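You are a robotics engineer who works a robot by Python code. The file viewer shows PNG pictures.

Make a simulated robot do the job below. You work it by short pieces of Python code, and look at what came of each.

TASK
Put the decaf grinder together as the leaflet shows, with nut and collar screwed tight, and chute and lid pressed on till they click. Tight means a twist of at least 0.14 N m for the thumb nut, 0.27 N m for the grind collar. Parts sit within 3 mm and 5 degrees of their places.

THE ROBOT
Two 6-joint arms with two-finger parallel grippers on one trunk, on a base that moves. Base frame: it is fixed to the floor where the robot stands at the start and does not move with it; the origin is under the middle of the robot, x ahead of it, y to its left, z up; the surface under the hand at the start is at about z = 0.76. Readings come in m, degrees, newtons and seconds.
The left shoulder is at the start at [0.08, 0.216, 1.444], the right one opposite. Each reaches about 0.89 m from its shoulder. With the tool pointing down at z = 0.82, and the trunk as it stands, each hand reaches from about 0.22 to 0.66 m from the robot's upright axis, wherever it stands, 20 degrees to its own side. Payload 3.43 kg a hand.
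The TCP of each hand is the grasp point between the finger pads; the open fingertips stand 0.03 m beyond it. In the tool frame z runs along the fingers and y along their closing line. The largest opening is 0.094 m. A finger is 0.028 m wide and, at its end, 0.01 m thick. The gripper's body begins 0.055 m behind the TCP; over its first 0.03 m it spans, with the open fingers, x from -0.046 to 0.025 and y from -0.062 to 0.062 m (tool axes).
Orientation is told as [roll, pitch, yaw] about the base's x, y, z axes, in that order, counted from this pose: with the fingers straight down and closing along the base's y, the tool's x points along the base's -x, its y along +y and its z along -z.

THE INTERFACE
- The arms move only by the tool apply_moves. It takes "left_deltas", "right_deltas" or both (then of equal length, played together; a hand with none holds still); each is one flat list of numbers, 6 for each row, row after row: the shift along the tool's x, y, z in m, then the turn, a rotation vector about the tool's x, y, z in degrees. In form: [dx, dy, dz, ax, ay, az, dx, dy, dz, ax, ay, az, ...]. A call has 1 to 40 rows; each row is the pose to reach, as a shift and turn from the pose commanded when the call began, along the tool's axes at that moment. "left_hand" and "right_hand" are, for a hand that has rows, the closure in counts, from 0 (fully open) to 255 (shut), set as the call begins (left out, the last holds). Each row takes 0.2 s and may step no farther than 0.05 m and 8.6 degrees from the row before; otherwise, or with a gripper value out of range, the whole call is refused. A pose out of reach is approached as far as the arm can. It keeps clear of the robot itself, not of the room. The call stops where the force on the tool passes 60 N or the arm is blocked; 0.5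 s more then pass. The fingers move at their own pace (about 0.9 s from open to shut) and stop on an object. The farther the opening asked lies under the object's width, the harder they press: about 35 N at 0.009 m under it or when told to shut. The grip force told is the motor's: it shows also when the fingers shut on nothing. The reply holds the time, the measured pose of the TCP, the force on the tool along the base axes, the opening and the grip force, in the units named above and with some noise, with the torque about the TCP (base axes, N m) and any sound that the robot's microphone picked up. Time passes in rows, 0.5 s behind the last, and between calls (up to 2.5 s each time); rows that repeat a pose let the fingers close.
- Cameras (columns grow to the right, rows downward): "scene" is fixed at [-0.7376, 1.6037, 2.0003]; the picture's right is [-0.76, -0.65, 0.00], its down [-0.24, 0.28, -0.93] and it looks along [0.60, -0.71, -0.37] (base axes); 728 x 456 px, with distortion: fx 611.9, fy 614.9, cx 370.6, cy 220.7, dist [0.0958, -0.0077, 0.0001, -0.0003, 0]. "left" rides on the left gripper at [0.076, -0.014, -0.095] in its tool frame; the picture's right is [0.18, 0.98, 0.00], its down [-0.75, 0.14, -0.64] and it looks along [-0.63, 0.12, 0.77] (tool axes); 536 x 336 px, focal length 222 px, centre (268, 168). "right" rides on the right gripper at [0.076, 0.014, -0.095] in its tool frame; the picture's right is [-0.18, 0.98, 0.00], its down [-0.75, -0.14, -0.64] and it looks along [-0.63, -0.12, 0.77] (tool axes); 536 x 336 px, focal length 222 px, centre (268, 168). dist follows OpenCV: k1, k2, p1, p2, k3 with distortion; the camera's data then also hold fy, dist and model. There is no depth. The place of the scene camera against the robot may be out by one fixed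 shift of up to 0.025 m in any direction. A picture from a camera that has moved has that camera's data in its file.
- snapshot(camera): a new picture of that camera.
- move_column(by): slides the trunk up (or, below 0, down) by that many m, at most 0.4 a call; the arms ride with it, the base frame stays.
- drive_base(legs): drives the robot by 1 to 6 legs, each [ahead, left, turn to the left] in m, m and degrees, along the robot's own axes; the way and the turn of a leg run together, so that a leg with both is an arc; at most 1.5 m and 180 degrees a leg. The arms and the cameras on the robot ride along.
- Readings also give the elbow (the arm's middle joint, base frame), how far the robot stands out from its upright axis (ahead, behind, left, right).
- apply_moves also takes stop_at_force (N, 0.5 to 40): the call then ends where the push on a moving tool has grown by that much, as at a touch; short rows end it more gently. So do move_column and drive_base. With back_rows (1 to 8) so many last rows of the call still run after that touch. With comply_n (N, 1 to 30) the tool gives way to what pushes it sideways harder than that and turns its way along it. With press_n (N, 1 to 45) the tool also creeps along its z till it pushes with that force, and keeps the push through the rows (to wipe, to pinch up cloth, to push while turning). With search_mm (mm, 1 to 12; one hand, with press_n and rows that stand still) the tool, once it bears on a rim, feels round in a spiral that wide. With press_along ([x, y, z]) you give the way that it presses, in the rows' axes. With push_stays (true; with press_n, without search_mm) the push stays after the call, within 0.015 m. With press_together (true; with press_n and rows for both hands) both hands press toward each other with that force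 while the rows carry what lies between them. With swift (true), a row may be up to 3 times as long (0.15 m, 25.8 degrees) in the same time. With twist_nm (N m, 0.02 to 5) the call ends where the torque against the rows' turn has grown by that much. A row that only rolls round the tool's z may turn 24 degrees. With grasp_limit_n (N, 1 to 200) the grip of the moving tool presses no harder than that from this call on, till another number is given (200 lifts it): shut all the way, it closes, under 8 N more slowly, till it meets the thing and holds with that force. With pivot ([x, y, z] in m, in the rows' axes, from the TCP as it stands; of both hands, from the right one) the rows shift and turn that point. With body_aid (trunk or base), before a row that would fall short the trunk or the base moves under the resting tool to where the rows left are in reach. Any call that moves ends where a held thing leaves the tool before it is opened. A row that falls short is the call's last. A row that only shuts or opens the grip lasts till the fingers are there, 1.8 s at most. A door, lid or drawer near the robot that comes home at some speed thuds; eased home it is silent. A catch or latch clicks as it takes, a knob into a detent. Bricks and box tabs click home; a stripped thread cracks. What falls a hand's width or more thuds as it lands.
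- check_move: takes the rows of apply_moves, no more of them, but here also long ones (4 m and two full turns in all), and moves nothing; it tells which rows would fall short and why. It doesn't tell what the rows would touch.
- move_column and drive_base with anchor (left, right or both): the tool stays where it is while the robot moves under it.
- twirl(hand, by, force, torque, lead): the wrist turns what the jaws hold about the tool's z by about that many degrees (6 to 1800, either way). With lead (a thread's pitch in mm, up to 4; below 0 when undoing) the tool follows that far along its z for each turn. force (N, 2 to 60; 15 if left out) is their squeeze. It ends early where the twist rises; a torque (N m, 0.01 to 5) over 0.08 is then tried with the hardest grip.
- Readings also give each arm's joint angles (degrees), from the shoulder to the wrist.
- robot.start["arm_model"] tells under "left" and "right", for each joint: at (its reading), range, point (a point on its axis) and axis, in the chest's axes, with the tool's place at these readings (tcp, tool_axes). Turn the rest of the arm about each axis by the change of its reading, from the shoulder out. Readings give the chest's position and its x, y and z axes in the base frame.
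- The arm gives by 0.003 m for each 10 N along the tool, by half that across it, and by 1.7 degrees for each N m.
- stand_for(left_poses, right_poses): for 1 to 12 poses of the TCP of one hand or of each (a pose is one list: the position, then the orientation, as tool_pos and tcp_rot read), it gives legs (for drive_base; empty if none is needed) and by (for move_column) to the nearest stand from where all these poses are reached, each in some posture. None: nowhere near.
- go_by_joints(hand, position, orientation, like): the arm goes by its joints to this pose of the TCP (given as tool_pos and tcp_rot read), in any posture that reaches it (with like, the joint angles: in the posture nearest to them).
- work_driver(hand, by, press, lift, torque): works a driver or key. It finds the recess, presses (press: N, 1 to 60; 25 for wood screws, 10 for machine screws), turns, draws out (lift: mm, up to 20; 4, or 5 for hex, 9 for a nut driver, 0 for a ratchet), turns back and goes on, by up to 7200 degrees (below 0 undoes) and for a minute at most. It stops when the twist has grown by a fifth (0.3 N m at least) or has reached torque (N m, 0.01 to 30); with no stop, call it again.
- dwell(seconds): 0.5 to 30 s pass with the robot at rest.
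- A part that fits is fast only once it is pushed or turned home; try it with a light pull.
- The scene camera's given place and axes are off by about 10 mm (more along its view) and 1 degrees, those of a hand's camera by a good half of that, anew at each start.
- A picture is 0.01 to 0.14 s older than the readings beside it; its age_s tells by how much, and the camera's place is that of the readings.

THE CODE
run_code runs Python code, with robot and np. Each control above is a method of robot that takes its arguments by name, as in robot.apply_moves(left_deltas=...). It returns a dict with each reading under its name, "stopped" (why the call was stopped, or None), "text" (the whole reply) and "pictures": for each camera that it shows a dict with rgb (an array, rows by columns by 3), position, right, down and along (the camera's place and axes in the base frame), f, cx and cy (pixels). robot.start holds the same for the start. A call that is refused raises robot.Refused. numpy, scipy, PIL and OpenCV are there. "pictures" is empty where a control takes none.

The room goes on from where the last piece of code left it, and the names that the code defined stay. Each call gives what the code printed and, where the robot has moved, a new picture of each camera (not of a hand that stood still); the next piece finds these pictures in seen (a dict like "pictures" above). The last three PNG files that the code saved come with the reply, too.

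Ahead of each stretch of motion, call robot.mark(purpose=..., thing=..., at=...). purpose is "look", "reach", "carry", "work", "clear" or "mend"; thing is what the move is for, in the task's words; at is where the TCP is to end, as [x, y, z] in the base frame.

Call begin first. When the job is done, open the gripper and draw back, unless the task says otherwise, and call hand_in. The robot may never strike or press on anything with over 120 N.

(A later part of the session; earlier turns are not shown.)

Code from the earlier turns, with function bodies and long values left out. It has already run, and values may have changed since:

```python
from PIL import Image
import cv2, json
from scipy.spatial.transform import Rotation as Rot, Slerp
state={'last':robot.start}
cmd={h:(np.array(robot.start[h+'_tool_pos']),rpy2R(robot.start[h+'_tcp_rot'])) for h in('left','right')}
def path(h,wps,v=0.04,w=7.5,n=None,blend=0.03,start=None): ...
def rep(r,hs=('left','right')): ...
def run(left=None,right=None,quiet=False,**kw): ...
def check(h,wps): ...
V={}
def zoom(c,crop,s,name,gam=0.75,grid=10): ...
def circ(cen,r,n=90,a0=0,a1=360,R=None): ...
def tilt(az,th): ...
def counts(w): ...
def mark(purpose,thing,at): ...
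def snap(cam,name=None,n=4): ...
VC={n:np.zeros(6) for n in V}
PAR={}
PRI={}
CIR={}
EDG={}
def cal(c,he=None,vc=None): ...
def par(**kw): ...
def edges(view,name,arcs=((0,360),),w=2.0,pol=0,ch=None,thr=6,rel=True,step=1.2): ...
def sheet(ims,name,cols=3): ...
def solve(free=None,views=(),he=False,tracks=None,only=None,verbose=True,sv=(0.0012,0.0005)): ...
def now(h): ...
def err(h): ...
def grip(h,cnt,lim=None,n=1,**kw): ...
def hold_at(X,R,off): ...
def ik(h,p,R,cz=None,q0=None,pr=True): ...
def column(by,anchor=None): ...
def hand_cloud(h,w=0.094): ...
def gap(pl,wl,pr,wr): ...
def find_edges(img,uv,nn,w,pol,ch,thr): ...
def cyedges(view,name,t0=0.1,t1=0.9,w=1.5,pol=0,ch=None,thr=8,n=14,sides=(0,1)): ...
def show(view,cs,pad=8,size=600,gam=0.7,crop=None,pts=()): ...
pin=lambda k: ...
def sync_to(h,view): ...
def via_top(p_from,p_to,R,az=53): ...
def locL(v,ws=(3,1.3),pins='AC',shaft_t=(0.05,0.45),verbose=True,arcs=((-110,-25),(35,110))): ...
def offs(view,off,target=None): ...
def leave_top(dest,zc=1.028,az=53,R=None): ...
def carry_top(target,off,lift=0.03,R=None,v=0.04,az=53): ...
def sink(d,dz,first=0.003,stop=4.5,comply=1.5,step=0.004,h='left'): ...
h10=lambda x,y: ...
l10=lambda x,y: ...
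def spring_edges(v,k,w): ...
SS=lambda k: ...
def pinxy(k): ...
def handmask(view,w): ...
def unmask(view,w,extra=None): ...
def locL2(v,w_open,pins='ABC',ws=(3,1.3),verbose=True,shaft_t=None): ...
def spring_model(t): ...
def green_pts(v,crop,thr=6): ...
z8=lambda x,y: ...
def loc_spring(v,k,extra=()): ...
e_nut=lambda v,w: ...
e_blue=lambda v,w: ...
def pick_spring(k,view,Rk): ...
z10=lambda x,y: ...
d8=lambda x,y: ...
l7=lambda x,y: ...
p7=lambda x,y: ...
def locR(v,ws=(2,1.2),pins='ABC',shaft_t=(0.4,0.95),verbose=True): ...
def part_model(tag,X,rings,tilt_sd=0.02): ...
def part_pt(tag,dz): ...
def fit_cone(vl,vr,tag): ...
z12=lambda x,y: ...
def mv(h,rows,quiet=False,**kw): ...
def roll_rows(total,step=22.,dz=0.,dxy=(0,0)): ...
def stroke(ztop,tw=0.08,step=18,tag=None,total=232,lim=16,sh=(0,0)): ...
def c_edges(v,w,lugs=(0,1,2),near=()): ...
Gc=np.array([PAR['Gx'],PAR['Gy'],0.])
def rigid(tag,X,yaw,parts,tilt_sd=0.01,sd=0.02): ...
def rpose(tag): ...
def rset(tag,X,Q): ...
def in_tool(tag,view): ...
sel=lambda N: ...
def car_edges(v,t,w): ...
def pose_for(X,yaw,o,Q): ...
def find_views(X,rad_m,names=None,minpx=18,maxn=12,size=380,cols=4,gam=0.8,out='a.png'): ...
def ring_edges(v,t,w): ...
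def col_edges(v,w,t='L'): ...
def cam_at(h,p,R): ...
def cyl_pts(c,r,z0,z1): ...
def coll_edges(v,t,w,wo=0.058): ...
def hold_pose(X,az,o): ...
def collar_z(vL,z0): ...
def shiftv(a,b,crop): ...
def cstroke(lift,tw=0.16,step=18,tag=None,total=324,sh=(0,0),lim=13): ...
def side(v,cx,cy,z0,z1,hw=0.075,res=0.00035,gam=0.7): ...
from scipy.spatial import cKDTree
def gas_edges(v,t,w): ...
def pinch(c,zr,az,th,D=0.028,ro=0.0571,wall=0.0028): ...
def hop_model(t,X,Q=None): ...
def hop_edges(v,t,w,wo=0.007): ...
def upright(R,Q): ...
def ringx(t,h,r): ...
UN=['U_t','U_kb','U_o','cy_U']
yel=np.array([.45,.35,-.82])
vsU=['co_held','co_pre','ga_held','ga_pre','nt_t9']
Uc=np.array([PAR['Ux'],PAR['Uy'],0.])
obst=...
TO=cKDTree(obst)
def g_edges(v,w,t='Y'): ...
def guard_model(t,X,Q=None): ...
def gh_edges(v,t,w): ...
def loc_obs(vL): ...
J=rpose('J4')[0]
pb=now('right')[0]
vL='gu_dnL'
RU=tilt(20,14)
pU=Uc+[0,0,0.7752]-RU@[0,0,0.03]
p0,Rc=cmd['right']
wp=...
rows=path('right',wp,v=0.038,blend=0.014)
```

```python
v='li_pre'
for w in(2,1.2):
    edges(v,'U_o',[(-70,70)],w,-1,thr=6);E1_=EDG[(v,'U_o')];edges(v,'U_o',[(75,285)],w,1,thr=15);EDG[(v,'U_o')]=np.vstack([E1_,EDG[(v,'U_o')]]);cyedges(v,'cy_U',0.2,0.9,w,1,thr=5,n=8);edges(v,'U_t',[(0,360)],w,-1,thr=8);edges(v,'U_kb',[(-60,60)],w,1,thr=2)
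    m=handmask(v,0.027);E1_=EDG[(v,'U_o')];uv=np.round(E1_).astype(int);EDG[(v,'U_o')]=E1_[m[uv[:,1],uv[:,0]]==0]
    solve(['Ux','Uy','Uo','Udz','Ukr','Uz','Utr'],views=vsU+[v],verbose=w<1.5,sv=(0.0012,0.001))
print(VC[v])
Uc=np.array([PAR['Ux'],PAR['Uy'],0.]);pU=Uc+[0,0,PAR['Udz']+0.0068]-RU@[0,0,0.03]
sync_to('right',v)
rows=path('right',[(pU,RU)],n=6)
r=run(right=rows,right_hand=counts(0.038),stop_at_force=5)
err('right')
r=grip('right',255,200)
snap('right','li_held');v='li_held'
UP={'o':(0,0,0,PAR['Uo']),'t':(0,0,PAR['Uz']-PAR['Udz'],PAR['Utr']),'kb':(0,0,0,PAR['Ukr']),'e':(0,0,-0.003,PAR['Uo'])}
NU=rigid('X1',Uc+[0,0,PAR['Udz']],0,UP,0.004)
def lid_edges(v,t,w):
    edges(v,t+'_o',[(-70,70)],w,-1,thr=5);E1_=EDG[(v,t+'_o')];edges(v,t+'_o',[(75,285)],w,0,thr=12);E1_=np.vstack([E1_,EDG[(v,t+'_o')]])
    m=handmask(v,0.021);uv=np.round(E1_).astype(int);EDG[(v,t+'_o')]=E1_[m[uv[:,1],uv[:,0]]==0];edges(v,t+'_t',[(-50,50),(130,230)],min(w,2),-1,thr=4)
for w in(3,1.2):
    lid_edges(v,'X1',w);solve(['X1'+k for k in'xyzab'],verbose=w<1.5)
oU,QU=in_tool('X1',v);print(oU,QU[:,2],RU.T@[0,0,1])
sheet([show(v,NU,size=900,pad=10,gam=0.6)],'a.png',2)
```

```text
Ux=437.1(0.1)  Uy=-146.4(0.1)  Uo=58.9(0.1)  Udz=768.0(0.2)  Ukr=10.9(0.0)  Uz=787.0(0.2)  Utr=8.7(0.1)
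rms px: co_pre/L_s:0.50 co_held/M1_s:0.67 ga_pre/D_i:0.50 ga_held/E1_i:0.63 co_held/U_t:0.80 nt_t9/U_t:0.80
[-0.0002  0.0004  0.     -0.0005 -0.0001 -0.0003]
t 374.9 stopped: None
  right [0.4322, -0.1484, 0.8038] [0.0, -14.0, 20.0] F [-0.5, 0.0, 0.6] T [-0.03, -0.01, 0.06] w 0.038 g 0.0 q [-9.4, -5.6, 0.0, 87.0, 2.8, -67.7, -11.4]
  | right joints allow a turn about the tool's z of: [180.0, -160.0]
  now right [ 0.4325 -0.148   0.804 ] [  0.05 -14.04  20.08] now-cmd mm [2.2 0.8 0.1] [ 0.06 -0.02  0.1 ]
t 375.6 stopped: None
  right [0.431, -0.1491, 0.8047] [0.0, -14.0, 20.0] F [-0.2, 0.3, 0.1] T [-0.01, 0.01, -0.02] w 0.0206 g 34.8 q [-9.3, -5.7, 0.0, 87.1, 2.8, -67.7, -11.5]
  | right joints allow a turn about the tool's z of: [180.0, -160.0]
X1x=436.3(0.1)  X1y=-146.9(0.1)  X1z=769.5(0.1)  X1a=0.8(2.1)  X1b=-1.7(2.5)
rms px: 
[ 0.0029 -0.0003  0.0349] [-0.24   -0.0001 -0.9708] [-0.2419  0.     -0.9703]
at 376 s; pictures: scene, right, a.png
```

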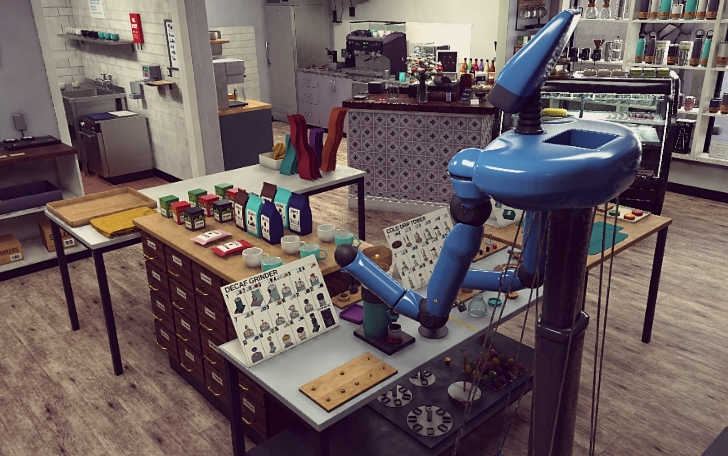

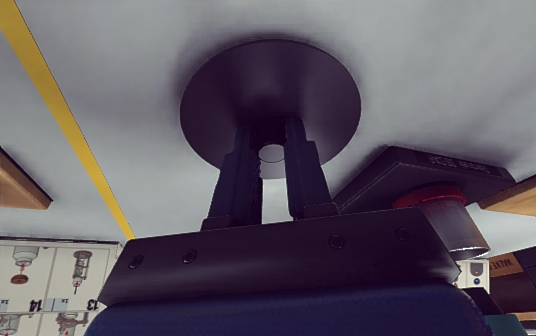

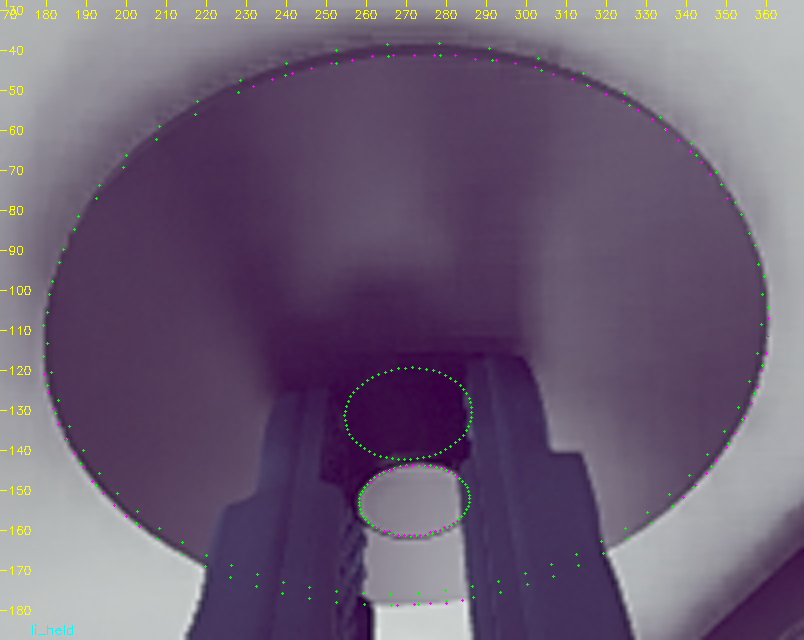

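```python
oU=np.array([0.0026,-0.0003,0.0354])
RU2=tilt(24,14);Jc=np.array([J[0],J[1],0.])
hovU=hold_at(Jc+[0,0,1.124],RU2,oU)
mark('carry','lid',hold_at(Jc+[0,0,1.110],RU2,oU)[0])
column(0.052)
p0,Rc=cmd['right']
wp=[(np.array([0.452,-0.128,1.06]),tilt(21,14)),(np.array([0.485,-0.098,hovU[0][2]+0.007]),tilt(22,14)),(hovU[0]+[-0.018,-0.018,0.006],RU2),hovU]
rows=path('right',wp,v=0.036,blend=0.018)
pl=now('left')
print([round(float(TO.query(np.vstack([p+hand_cloud('right',0.02)@R.T,circ(p+R@oU-[0,0,0.008],0.059,60)]))[0].min()),3) for p,R in rows],min(gap(pl,0.076,b,0.02) for b in rows))
for p,R in rows[-7::2]: ik('right',p,R,q0=[-20,25,0,105,0,-100,0])
```

```text
t 376.9 stopped: None
  left [0.5216, 0.1739, 1.1624] [0.4, -49.9, -66.2] F [0.5, 0.0, 0.3] T [0.01, -0.01, 0.03] w 0.0757 g 0.0 q [15.2, 10.5, 0.0, 112.3, 51.3, -104.4, -59.2]
  right [0.4328, -0.1498, 0.8552] [0.0, -14.0, 20.0] F [-1.0, -1.1, -0.1] T [0.01, -0.02, -0.01] w 0.0206 g 34.9 q [-9.3, -5.7, 0.0, 87.1, 2.8, -67.7, -11.5]
  chest [0.0005, -0.0, 1.5023]
  moved left [ 0.4  0.2 51.2]
  moved right [ 2.1  0.6 52.4]
[0.088, 0.085, 0.081, 0.077, 0.075, 0.071, 0.075, 0.055, 0.042, 0.028, 0.015, 0.015, 0.014, 0.011, 0.008] 0.10893806222534115
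right [ 0.475 -0.108  1.132] cz 1.5023 q [ -14.    8.  122.    2. -115.   -6.] miss 5.3 elbow [ 0.17 -0.19  1.15]
right [ 0.508 -0.075  1.166] cz 1.5023 q [ -18.   15.  118.    1. -115.   -4.] miss 14.8 elbow [ 0.21 -0.18  1.16]
right [ 0.556 -0.026  1.165] cz 1.5023 q [ -21.   26.  103.    1. -115.   -2.] miss 0.0 elbow [ 0.26 -0.14  1.19]
right [0.585 0.004 1.159] cz 1.5023 q [ -23.   31.   93.    0. -110.   -1.] miss 0.0 elbow [ 0.28 -0.13  1.21]
at 377 s; pictures: scene, right, left
```

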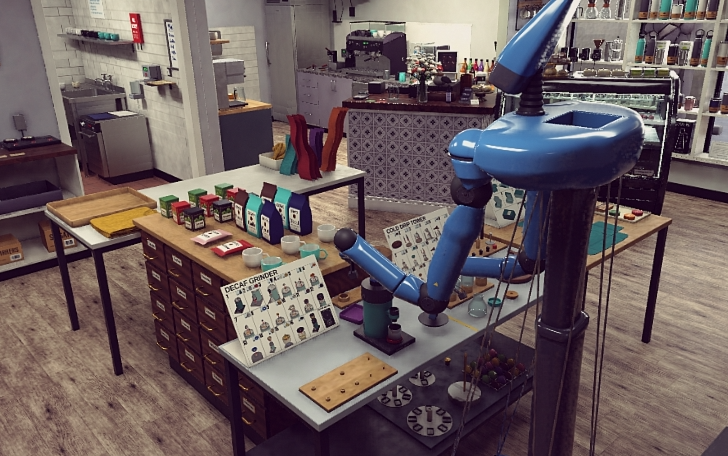

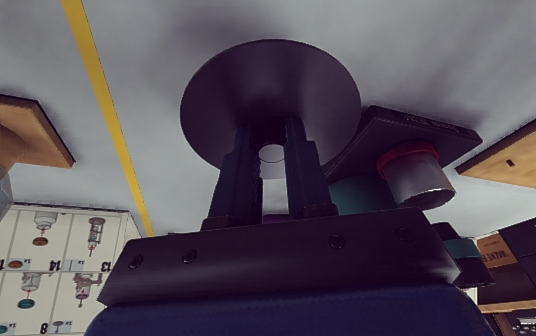

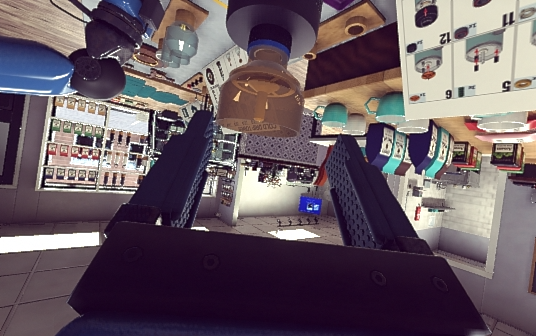

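```python
zt=hovU[0][2]+0.006
wp=[(np.array([0.555,-0.146,1.09]),tilt(15,14)),(np.array([0.594,-0.125,zt]),tilt(14,14)),(hovU[0]+[0.004,-0.025,0.005],tilt(22,14)),hovU]
rows=path('right',wp,v=0.036,blend=0.018)
cl=[round(float(TO.query(np.vstack([p+hand_cloud('right',0.02)@R.T,circ(p+R@oU-[0,0,0.008],0.059,60)]))[0].min()),3) for p,R in rows];print(cl)
qs=[ik('right',p,R,q0=[-20,25,0,105,0,-100,0],pr=False) for p,R in rows];print([(round(q[5]),round(m,1)) for q,m in qs])
ck=check('right',rows)
if 'every row' in ck['text'] and min(cl)>=0.008:
    r=run(right=rows);err('right')
    snap('left','li_hovL');snap('right','li_hov')
    p,R=cal('li_hov')['tp'];NU=rigid('X2',p+R@oU,0,UP,0.005);rset('X2',p+R@oU,R@QU)
    sheet([show('li_hovL',['X2_o','X2_e','J4_t'],size=800,gam=0.7,crop=(205,85,325,165)),show('li_hov',['X2_o','J4_t','J4_w','cy_J4w','J4_c'],size=900,gam=0.7)],'a.png',2)
```

```text
[0.088, 0.084, 0.076, 0.061, 0.051, 0.045, 0.046, 0.044, 0.03, 0.019, 0.014, 0.014, 0.013, 0.01, 0.008]
[(-70, np.float64(0.0)), (-75, np.float64(0.0)), (-81, np.float64(0.0)), (-86, np.float64(0.0)), (-91, np.float64(0.0)), (-96, np.float64(0.0)), (-101, np.float64(0.0)), (-105, np.float64(0.0)), (-109, np.float64(0.0)), (-112, np.float64(0.0)), (-114, np.float64(0.0)), (-113, np.float64(0.0)), (-112, np.float64(0.0)), (-111, np.float64(0.0)), (-110, np.float64(0.0))]
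every row is in reach
t 380.3 stopped: None
  right [0.5818, 0.0031, 1.1593] [-0.3, -14.2, 24.4] F [-0.1, 0.0, -1.4] T [0.02, -0.02, 0.0] w 0.0206 g 35.5 q [-23.5, 30.3, 0.0, 94.2, -0.1, -110.4, -0.8]
  | right joints allow a turn about the tool's z of: [170.0, -170.0]
  now right [0.583  0.0025 1.1595] [ -0.36 -13.97  24.32] now-cmd mm [-2.2 -1.4  0.6] [-0.33 -0.12  0.23]
at 380 s; pictures: scene, right, a.png
```

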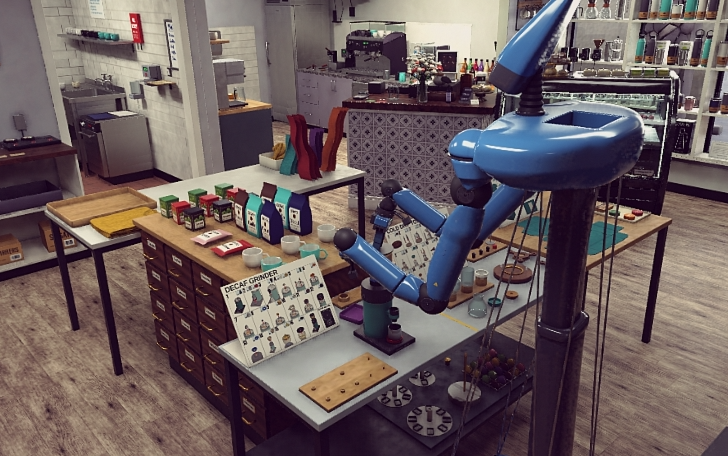

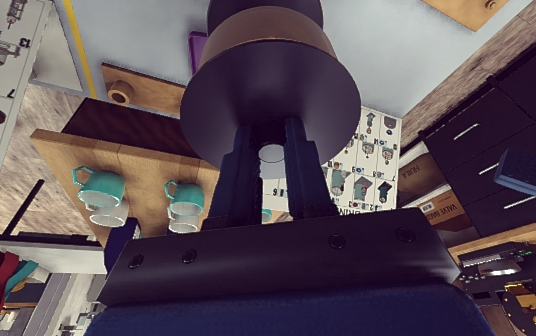

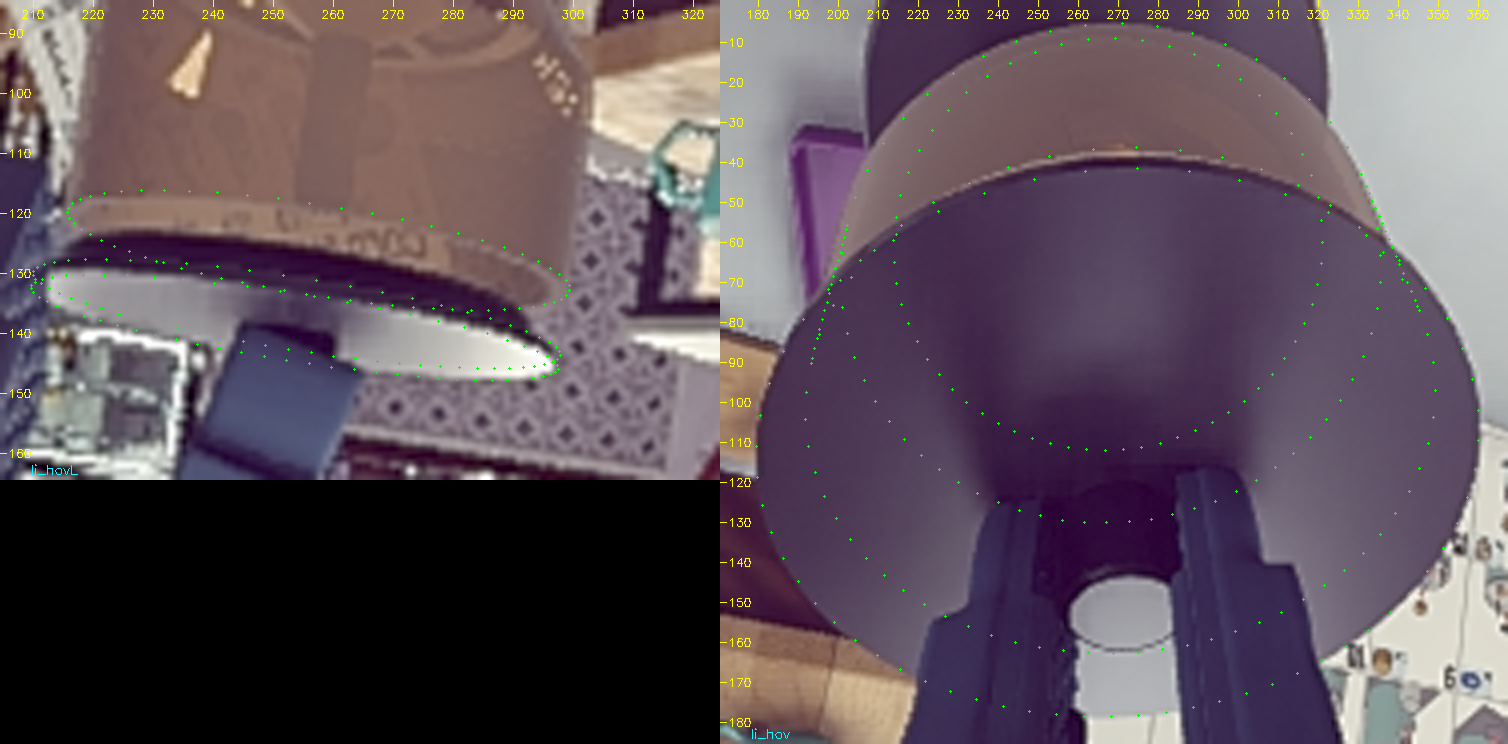

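```python
vL,vR='li_hovL','li_hov'
loc_obs(vL)
for k in list(EDG):
    if k[1].startswith(('J4','cy_J4')): EDG[k]=EDG[k][:0]
par(Uo2=(0.0583,0.0008));CIR['X2_o']=('X2x,X2y,X2z,Uo2,X2a,X2b',)
for w in(3,2,1.2):
    edges(vL,'J4_t',[(-110,100)],min(w,2),0,thr=5);cyedges(vL,'cy_J4w',0.1,0.9,min(w,2),0,thr=6,n=12)
    edges(vR,'J4_w',[(-55,55)],w,0,thr=8);cyedges(vR,'cy_J4w',0.0,0.25,w,0,thr=8,n=6);edges(vR,'F_s',[(55,85),(-85,-55)],w,1,thr=15)
    solve(['J4'+k for k in'xyzab'],views=[vR],verbose=w<1.5,sv=(0.0012,0.0015),only=lambda v,n:v in(vL,vR))
p,R=cal(vR)['tp'];J=rpose('J4')[0];print('from right',(p+R@oU-J)*1e3);rset('X2',p+R@oU,R@QU)
for w in(2,1.2):
    edges(vL,'X2_o',[(-80,80)],w,-1,thr=10);E1_=EDG[(vL,'X2_o')];edges(vL,'X2_o',[(80,150),(-135,-80)],w,0,thr=10);EDG[(vL,'X2_o')]=np.vstack([E1_,EDG[(vL,'X2_o')]])
    lid_edges(vR,'X2',w)
    solve(['X2'+k for k in'xyzab']+['Uo2'],verbose=w<1.5)
dU=rpose('X2')[0]-J;print('joint',dU*1e3,'hopper',(J-Gc)*1e3,np.degrees([PAR['X2a']-PAR['J4a'],PAR['X2b']-PAR['J4b']]))
sheet([show(vL,['X2_o','J4_t','cy_J4w'],size=900,gam=0.7,crop=(205,85,315,160)),show(vR,['X2_o','J4_w','cy_J4w','F_s'],size=900,gam=0.7,crop=(170,0,370,190))],'a.png',2)
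```

```text
rms px: 
 vc li_hovL [-0.81 -0.11  0.44  0.97  1.08  0.93]
J4x=591.4(0.1)  J4y=5.3(0.2)  J4z=1109.1(0.2)  J4a=3.7(2.5)  J4b=-0.3(2.1)
rms px: 
 vc li_hov [ 0.35 -1.49 -0.01  0.93  0.36 -1.04]
from right [-1.4263 -0.3743 14.536 ]
X2x=588.6(0.1)  X2y=4.7(0.1)  X2z=1125.0(0.1)  X2a=-5.6(2.0)  X2b=-7.6(2.0)  Uo2=58.2(0.1)
rms px: li_hov/X2_o:0.65
joint [-2.7619 -0.6438 15.9389] hopper [   0.3369   -0.6672 1109.0738] [-0.5325 -0.4212]
at 380 s; pictures: a.png
```

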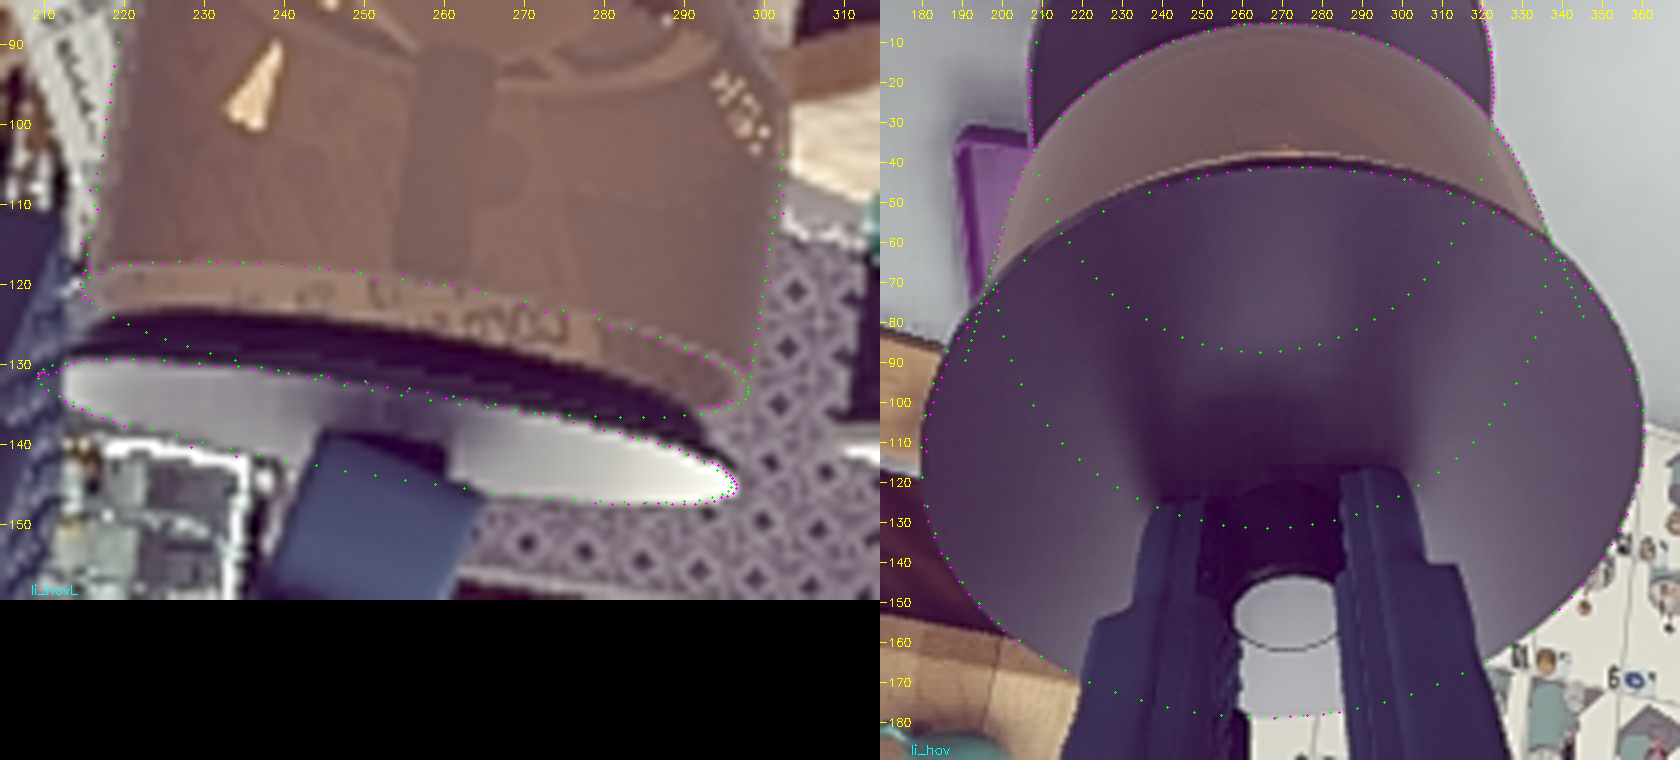

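```python
snap('left','li_hovL2',n=8)
im=side('li_hovL2',J[0],J[1],1.085,1.15,hw=0.072,res=0.0001,gam=0.6)
c=cal('li_hovL');VC['li_hovL2']=VC['li_hovL'];im=side('li_hovL2',J[0],J[1],1.085,1.15,hw=0.072,res=0.0001,gam=0.6)
for x in(-0.0561,0.0561,0):
    X=int((x+0.072)/0.0001)
    for y in range(0,im.shape[0],12): cv2.circle(im,(X,y),1,(0,255,0),-1)
Image.fromarray(im).save('a.png')
```

```text
at 380 s; pictures: a.png
```

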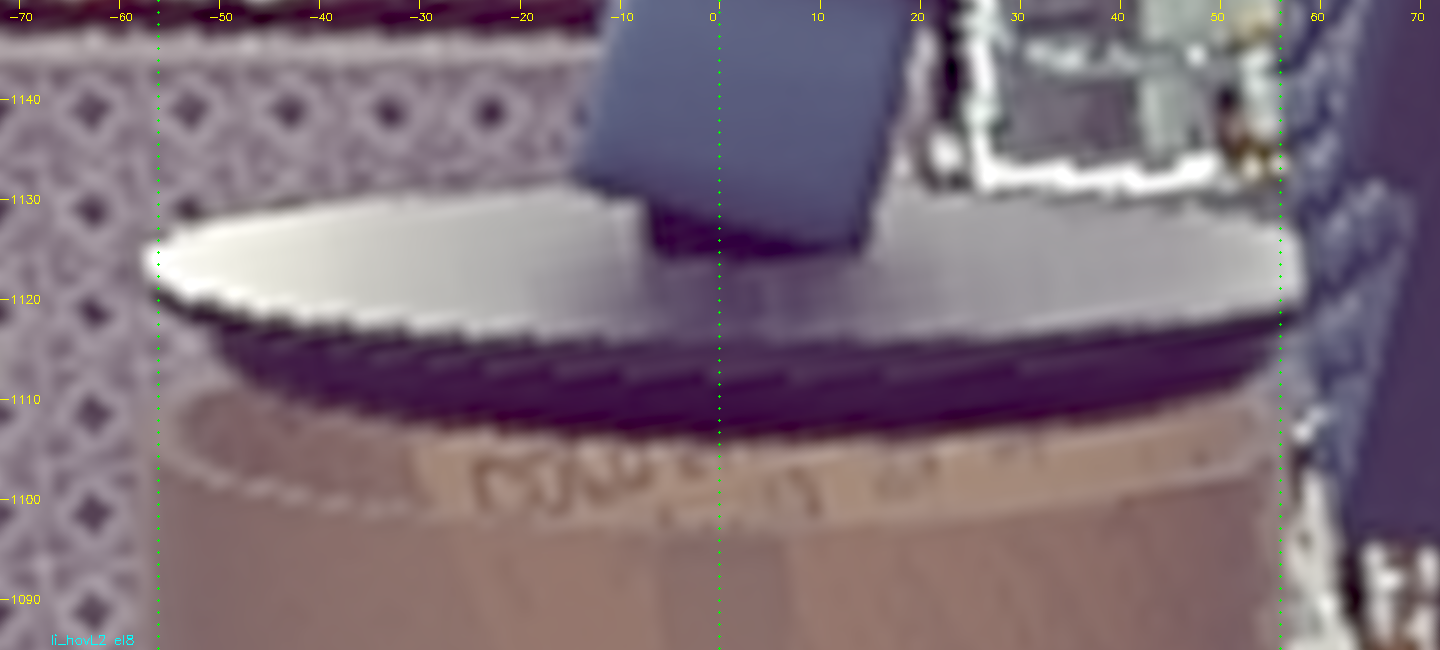

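```python
p0,Rc=cmd['right']
dR=Rot.from_rotvec([0.0055,0.006,0]).as_matrix();pv=-Rc@oU
shift=np.array([0.0029,0.0007,0])+dR@pv-pv
zs=[-0.0015,-0.0035,-0.006,-0.009,-0.012,-0.0145,-0.0165]
rows=[(p0+shift*(0.7 if i==0 else 1)+[0,0,z],dR@Rc) for i,z in enumerate(zs)]
pb=now('right')[0]
r=run(right=rows,stop_at_force=4.0,comply_n=1.5);cmd['right']=now('right');print((cmd['right'][0]-pb)*1e3)
snap('left','li_dnL');snap('right','li_dn');VC['li_dnL']=VC['li_hovL']
def lidview(v,h0=1.085,h1=1.14):
    im=side(v,J[0],J[1],h0,h1,hw=0.072,res=0.00012,gam=0.6)
    for x in(-0.0573,0.0573,0):
        X=int((x+0.072)/0.00012)
        for y in range(0,im.shape[0],12): cv2.circle(im,(X,y),1,(0,255,0),-1)
    return im
sheet([lidview('li_dnL'),zoom(V['li_dn'],(160,0,380,190),4,None,0.7,20)],'a.png',1)
```

```text
t 382.1 stopped: stopped in row 7 (right hand): the force on the tool changed by as much as was asked; the commanded pose now lies on the row's line, as far along as the tool got
  right [0.587, 0.0033, 1.1466] [0.1, -13.8, 24.2] F [-1.1, -0.6, 2.3] T [-0.07, -0.01, -0.02] w 0.0206 g 34.8 q [-23.2, 30.1, 0.0, 92.2, 0.4, -108.4, -0.8]
  | right joints allow a turn about the tool's z of: [170.0, -170.0] | stopped in row 7 (right hand): the force on the tool changed by as much as was asked; the commanded pose now lies on the row's line, as far along as the tool got
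[  3.6287   1.0184 -10.9939]
at 382 s; pictures: scene, right, a.png
```

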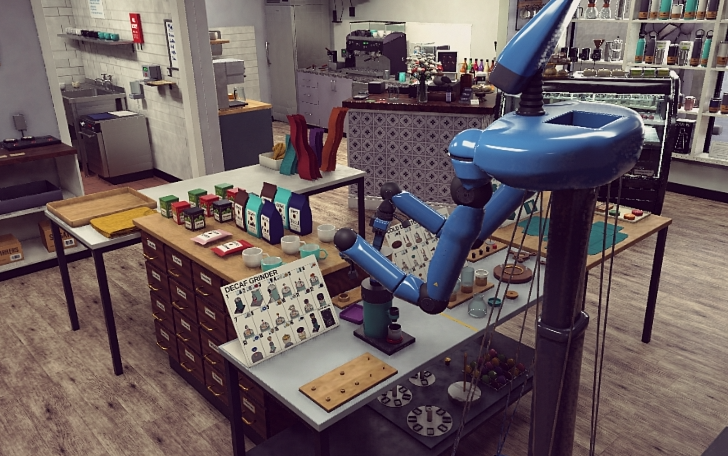

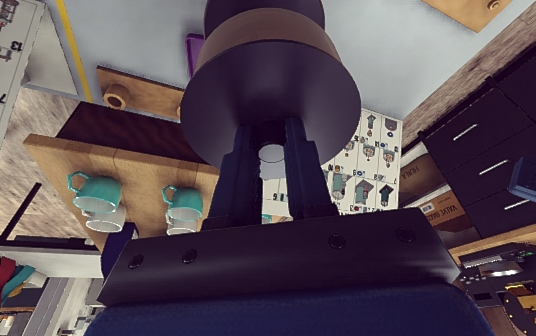

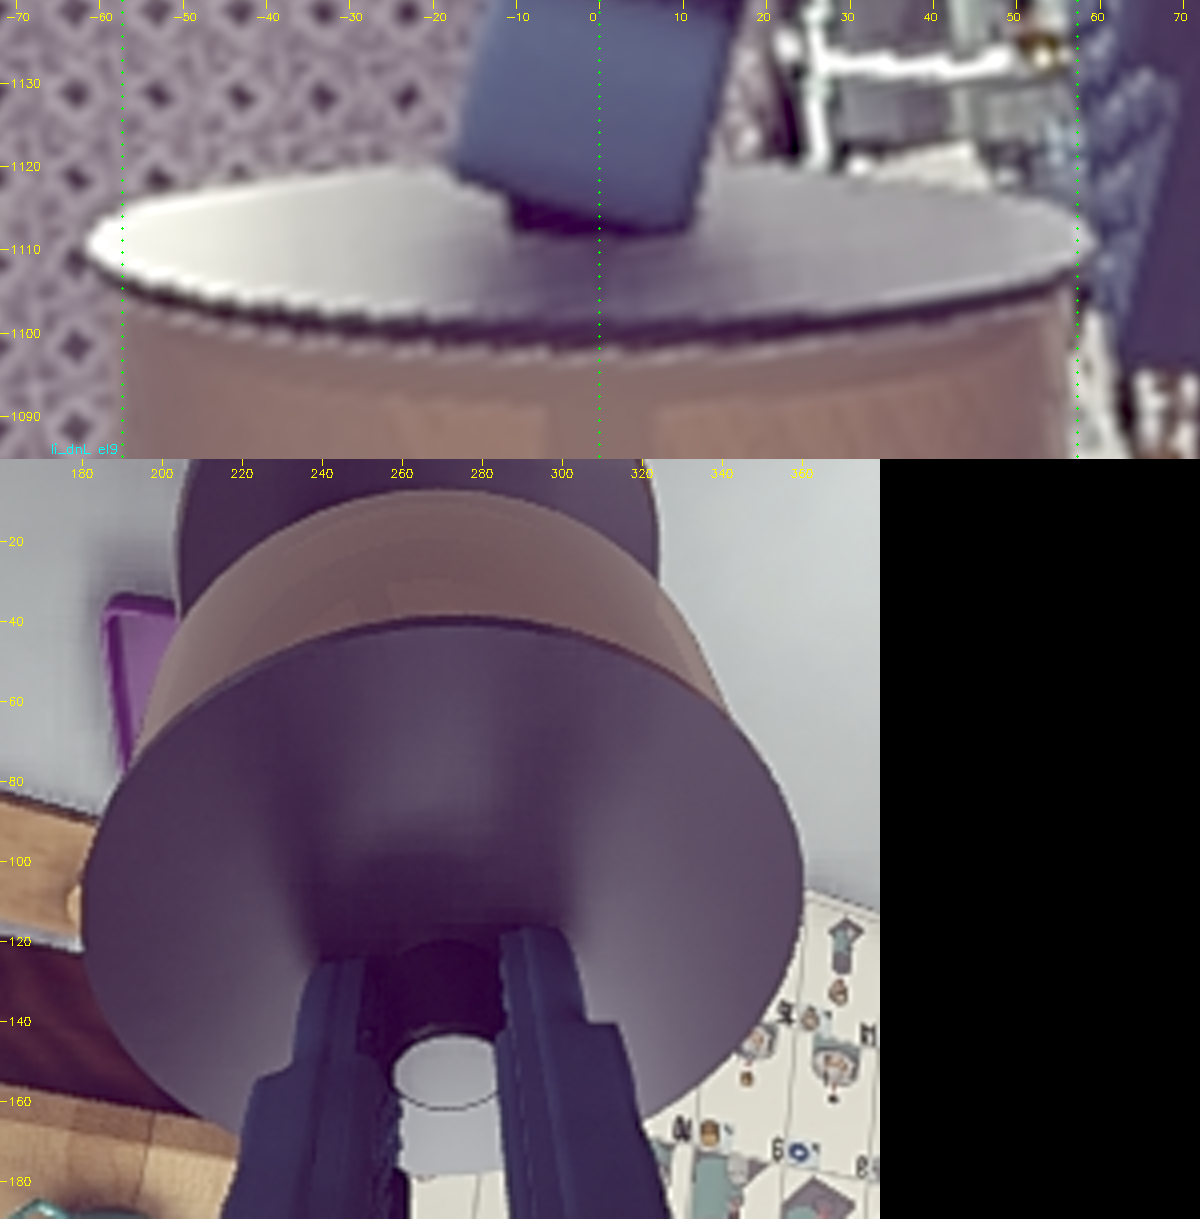

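```python
p0,Rc=cmd['right']
mark('work','lid',p0+[0,0,-0.002])
dn=Rc.T@np.array([0,0,-1.])
r=robot.apply_moves(right_deltas=[0]*6*7,press_n=18,press_along=[float(x) for x in dn]);state['last']=r;print(r['text']);cmd['right']=now('right');print((cmd['right'][0]-p0)*1e3)
snap('left','li_prL');snap('right','li_pr');VC['li_prL']=VC['li_hovL']
sheet([lidview('li_dnL'),lidview('li_prL')],'a.png',1)
```

```text
t: 383.8
left_tool_pos: [0.5187, 0.1749, 1.1631]
left_tcp_rot: [0.5, -50.0, -66.3]
left_contact_force: [0.1, -0.1, -0.5]
left_mean force: [0.1, 0.0, -0.09]
left_ft_torque: [0.02, 0.0, -0.01]
left_grip_width: 0.0757
left_gripper_force: 0.0
left_joint angles: [15.2, 10.5, 0.0, 112.3, 51.3, -104.4, -59.2]
left_elbow: [0.182, 0.2408, 1.1519]
right_tool_pos: [0.5861, 0.0028, 1.1465]
right_tcp_rot: [0.1, -14.3, 24.2]
right_contact_force: [-0.8, -0.3, 17.8]
right_mean force: [-0.25, -0.72, 13.87]
right_ft_torque: [-0.1, 0.13, 0.03]
right_grip_width: 0.0206
right_gripper_force: 34.7
right_joint angles: [-23.1, 30.0, 0.0, 91.8, 0.4, -107.6, -0.9]
right_elbow: [0.2752, -0.132, 1.2089]
right joints allow a turn about the tool's z of: [170.0, -170.0]
trunk travel left (down, up): [-0.834, 0.006]
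robot x, y, heading: [0.0026, -0.0007, 0.0]
stands out: [0.62, 0.332, 0.375, 0.307]
chest position: [-0.0025, 0.0001, 1.5021]
chest axes: [[1.0, 0.0001, 0.0018], [-0.0001, 1.0, -0.0001], [-0.0018, 0.0001, 1.0]]
heard: snap
[-1.3291  0.8029 -1.8828]
at 384 s; pictures: scene, a.png
```

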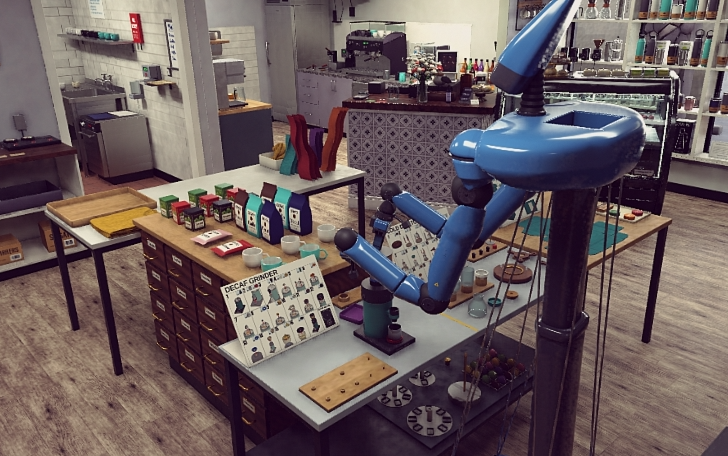

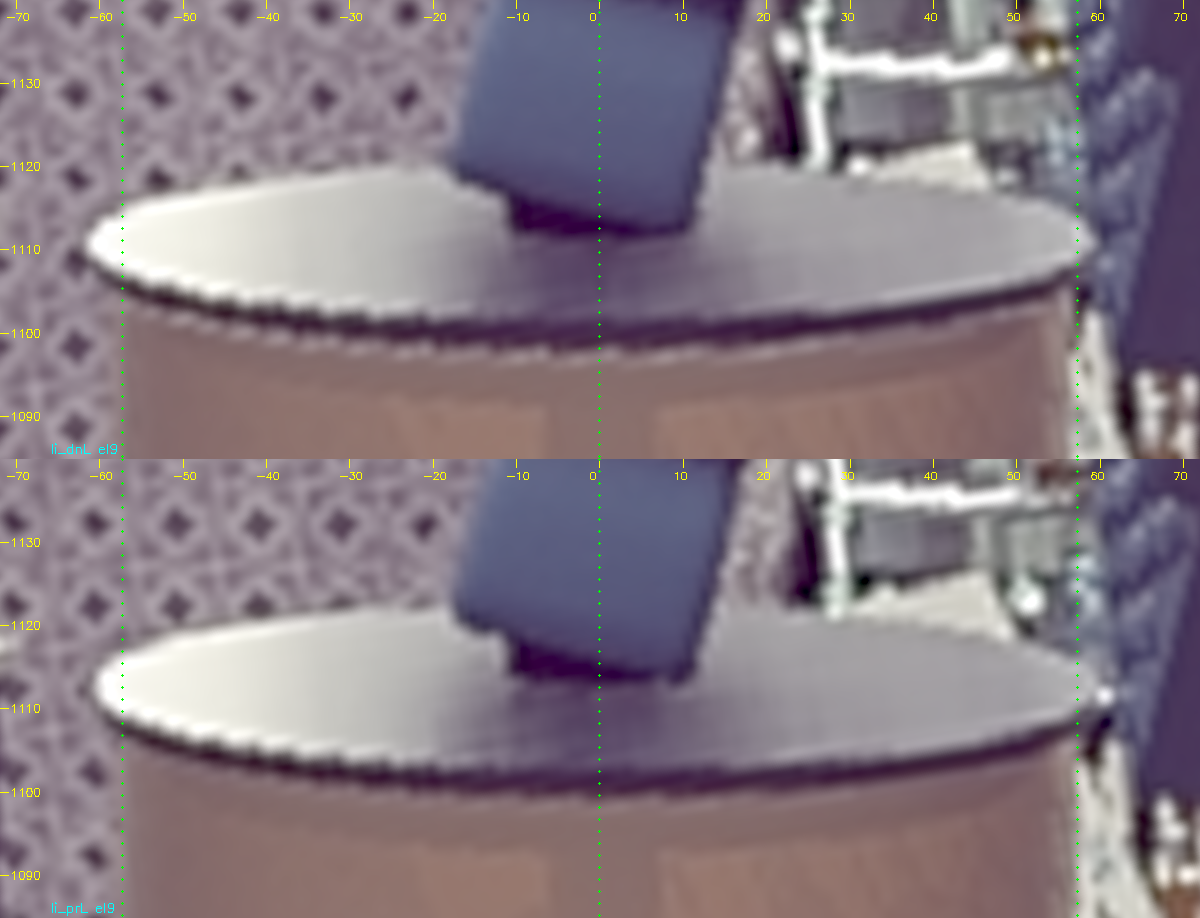

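```python
r=robot.dwell(seconds=0.5);print(r['right_mean force'],r['right_tool_pos'],r['chest position'])
```

```text
[-0.59, 0.24, 17.5] [0.5861, 0.0028, 1.1465] [-0.0025, 0.0001, 1.5021]
at 384 s; pictures: scene
```

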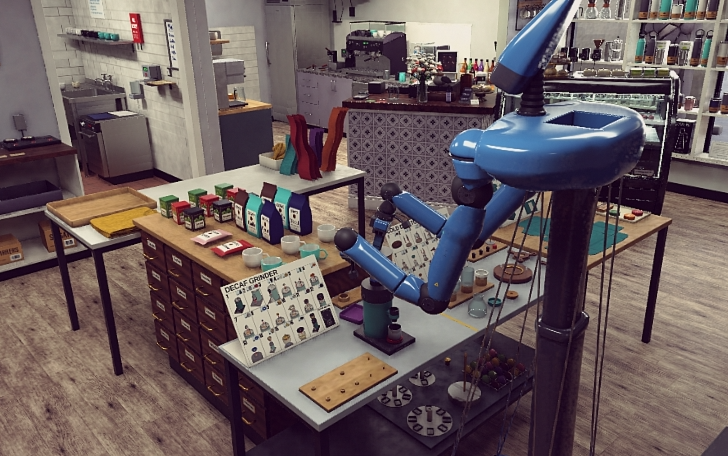

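```python
r=robot.apply_moves(right_deltas=[0]*6*6,press_n=1,press_along=[float(x) for x in dn]);rep(r,('right',));print(r.get('right_mean force'))
cmd['right']=now('right');p0,Rc=cmd['right']
snap('left','li_0L')
r=run(right=[(p0+[0,0,z],Rc) for z in(0.001,0.0022,0.0022,0.0022,0.0022)],stop_at_force=5);print(r.get('right_mean force'))
snap('left','li_pullL')
print('lid',shiftv('li_0L','li_pullL',(280,118,303,145)),'bowl',shiftv('li_0L','li_pullL',(218,60,300,105)),'collar',shiftv('li_0L','li_pullL',(225,5,320,38)))
sheet([zoom(V[v],(205,15,325,155),6,None,0.7) for v in('li_0L','li_pullL')],'a.png',2)
```

```text
t 385.6 stopped: None
  right [0.5863, 0.0027, 1.1466] [0.2, -14.2, 24.1] F [0.4, 0.2, -0.3] T [0.03, -0.13, 0.05] w 0.0206 g 35.0 q [-23.2, 29.8, 0.0, 92.4, 0.4, -108.0, -0.9]
  | right joints allow a turn about the tool's z of: [170.0, -170.0]
[0.0, 0.28, 3.6]
t 386.8 stopped: None
  right [0.5864, 0.0024, 1.1469] [0.3, -13.9, 24.2] F [0.3, -0.8, -1.9] T [-0.02, 0.0, -0.01] w 0.0206 g 35.1 q [-23.1, 30.1, 0.0, 92.3, 0.5, -108.5, -0.9]
  | right joints allow a turn about the tool's z of: [170.0, -170.0]
[-0.09, -0.45, -2.03]
lid [-0.5501  1.3031] bowl [-0.1208  1.0522] collar [-0.0228  0.0931]
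at 387 s; pictures: scene, a.png
```

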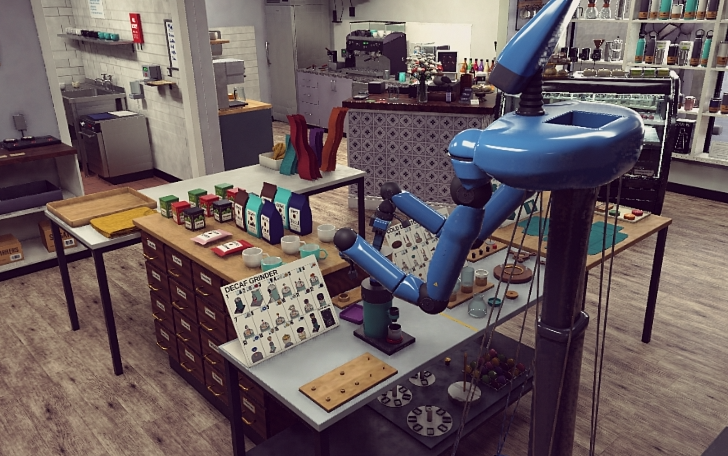

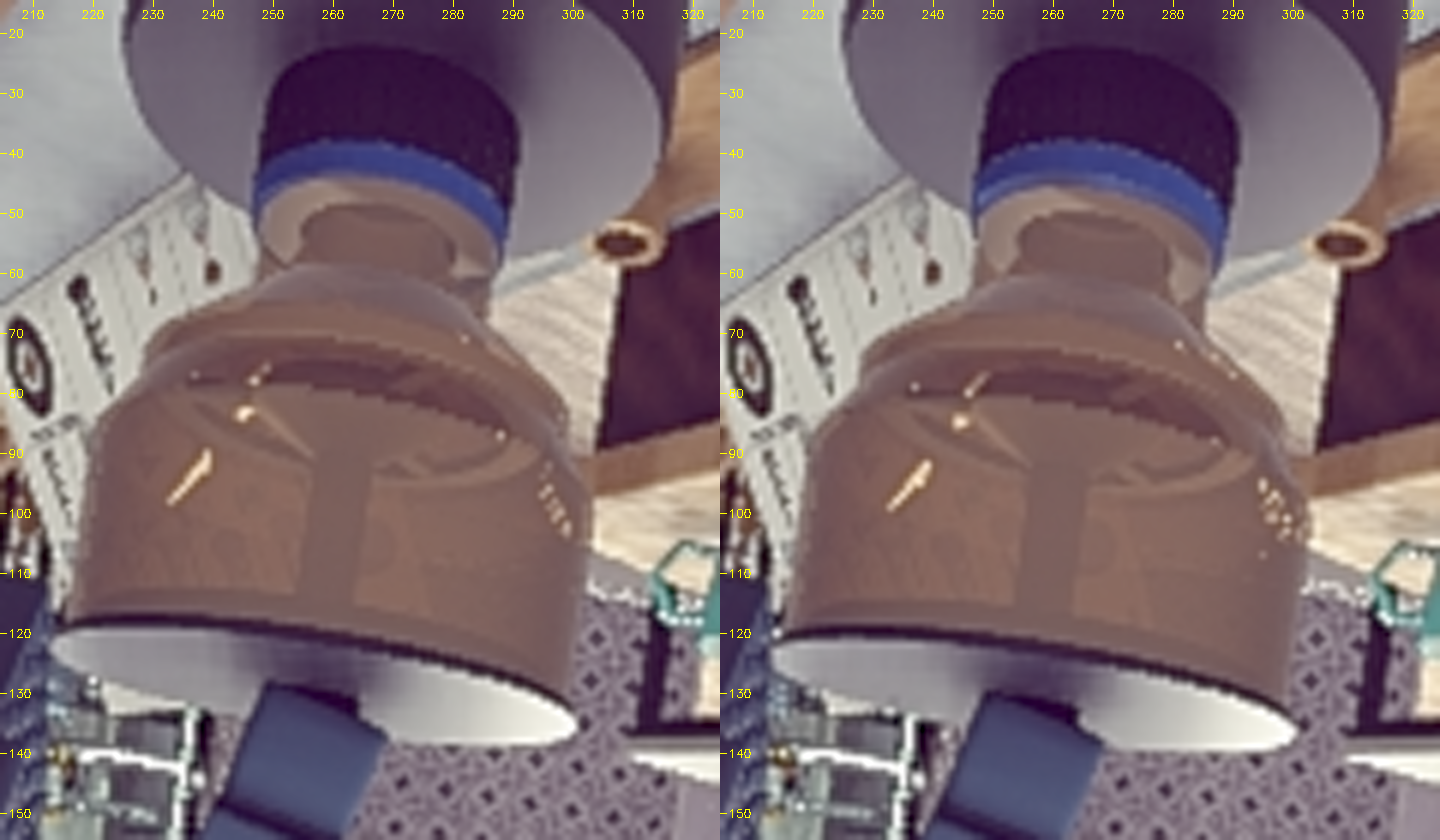

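```python
p1,Rc=cmd['right']
r=run(right=[(p1+[0,0,z],Rc) for z in(-0.0014,-0.0028,-0.0028)],stop_at_force=6);print(r.get('right_mean force'))
p0,Rc=cmd['right']
END=(np.array([0.50,-0.135,1.14]),tilt(35,32))
wp=[(p0+[-0.006,-0.003,0.022],tilt(24,17)),(p0+[-0.045,-0.05,0.026],tilt(28,25)),END]
rows=path('right',wp,v=0.028,blend=0.01)
obst2=np.vstack([obst,cyl_pts(Gc,0.011,1.11,1.13)]+[circ([Gc[0],Gc[1],1.111],r_,60) for r_ in(0.02,0.03,0.04,0.05,0.059)]);TO2=cKDTree(obst2)
cl=[round(float(TO2.query(p+hand_cloud('right',0.045)@R.T)[0].min()),3) for p,R in rows];print(cl)
print([round(ik('right',p,R,q0=[-20,25,0,105,0,-100,0],pr=False)[0][5]) for p,R in rows])
ck=check('right',rows)
if 'every row' in ck['text'] and not r['stopped']:
    mark('clear','lid',END[0])
    grip('right',counts(0.045),quiet=True)
    r=run(right=rows)
    snap('left','endL');snap('right','endR');snap('scene','endS')
    sheet([zoom(V['endL'],(205,0,325,155),5,None,0.7),zoom(V['endR'],(236,0,536,230),3,None,0.7,20)],'a.png',2)
```

```text
t 387.6 stopped: None
  right [0.5868, 0.0032, 1.1459] [0.0, -14.2, 24.2] F [0.7, -0.1, -1.2] T [-0.01, -0.1, 0.01] w 0.0206 g 35.3 q [-23.2, 29.8, 0.0, 92.3, 0.3, -108.1, -0.8]
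  | right joints allow a turn about the tool's z of: [170.0, -170.0]
None
[0.011, 0.014, 0.02, 0.028, 0.031, 0.035, 0.049, 0.066, 0.073]
[-109, -110, -109, -108, -107, -105, -103, -101, -100]
every row is in reach
t 390.8 stopped: None
  right [0.5009, -0.1362, 1.1404] [0.0, -32.2, 35.2] F [0.8, -0.3, 1.1] T [0.0, -0.03, -0.01] w 0.0445 g 0.1 q [-3.0, 3.8, 0.0, 124.9, 16.7, -100.3, -25.0]
  | right joints allow a turn about the tool's z of: [190.0, -140.0]
at 391 s; pictures: scene, right, a.png
```

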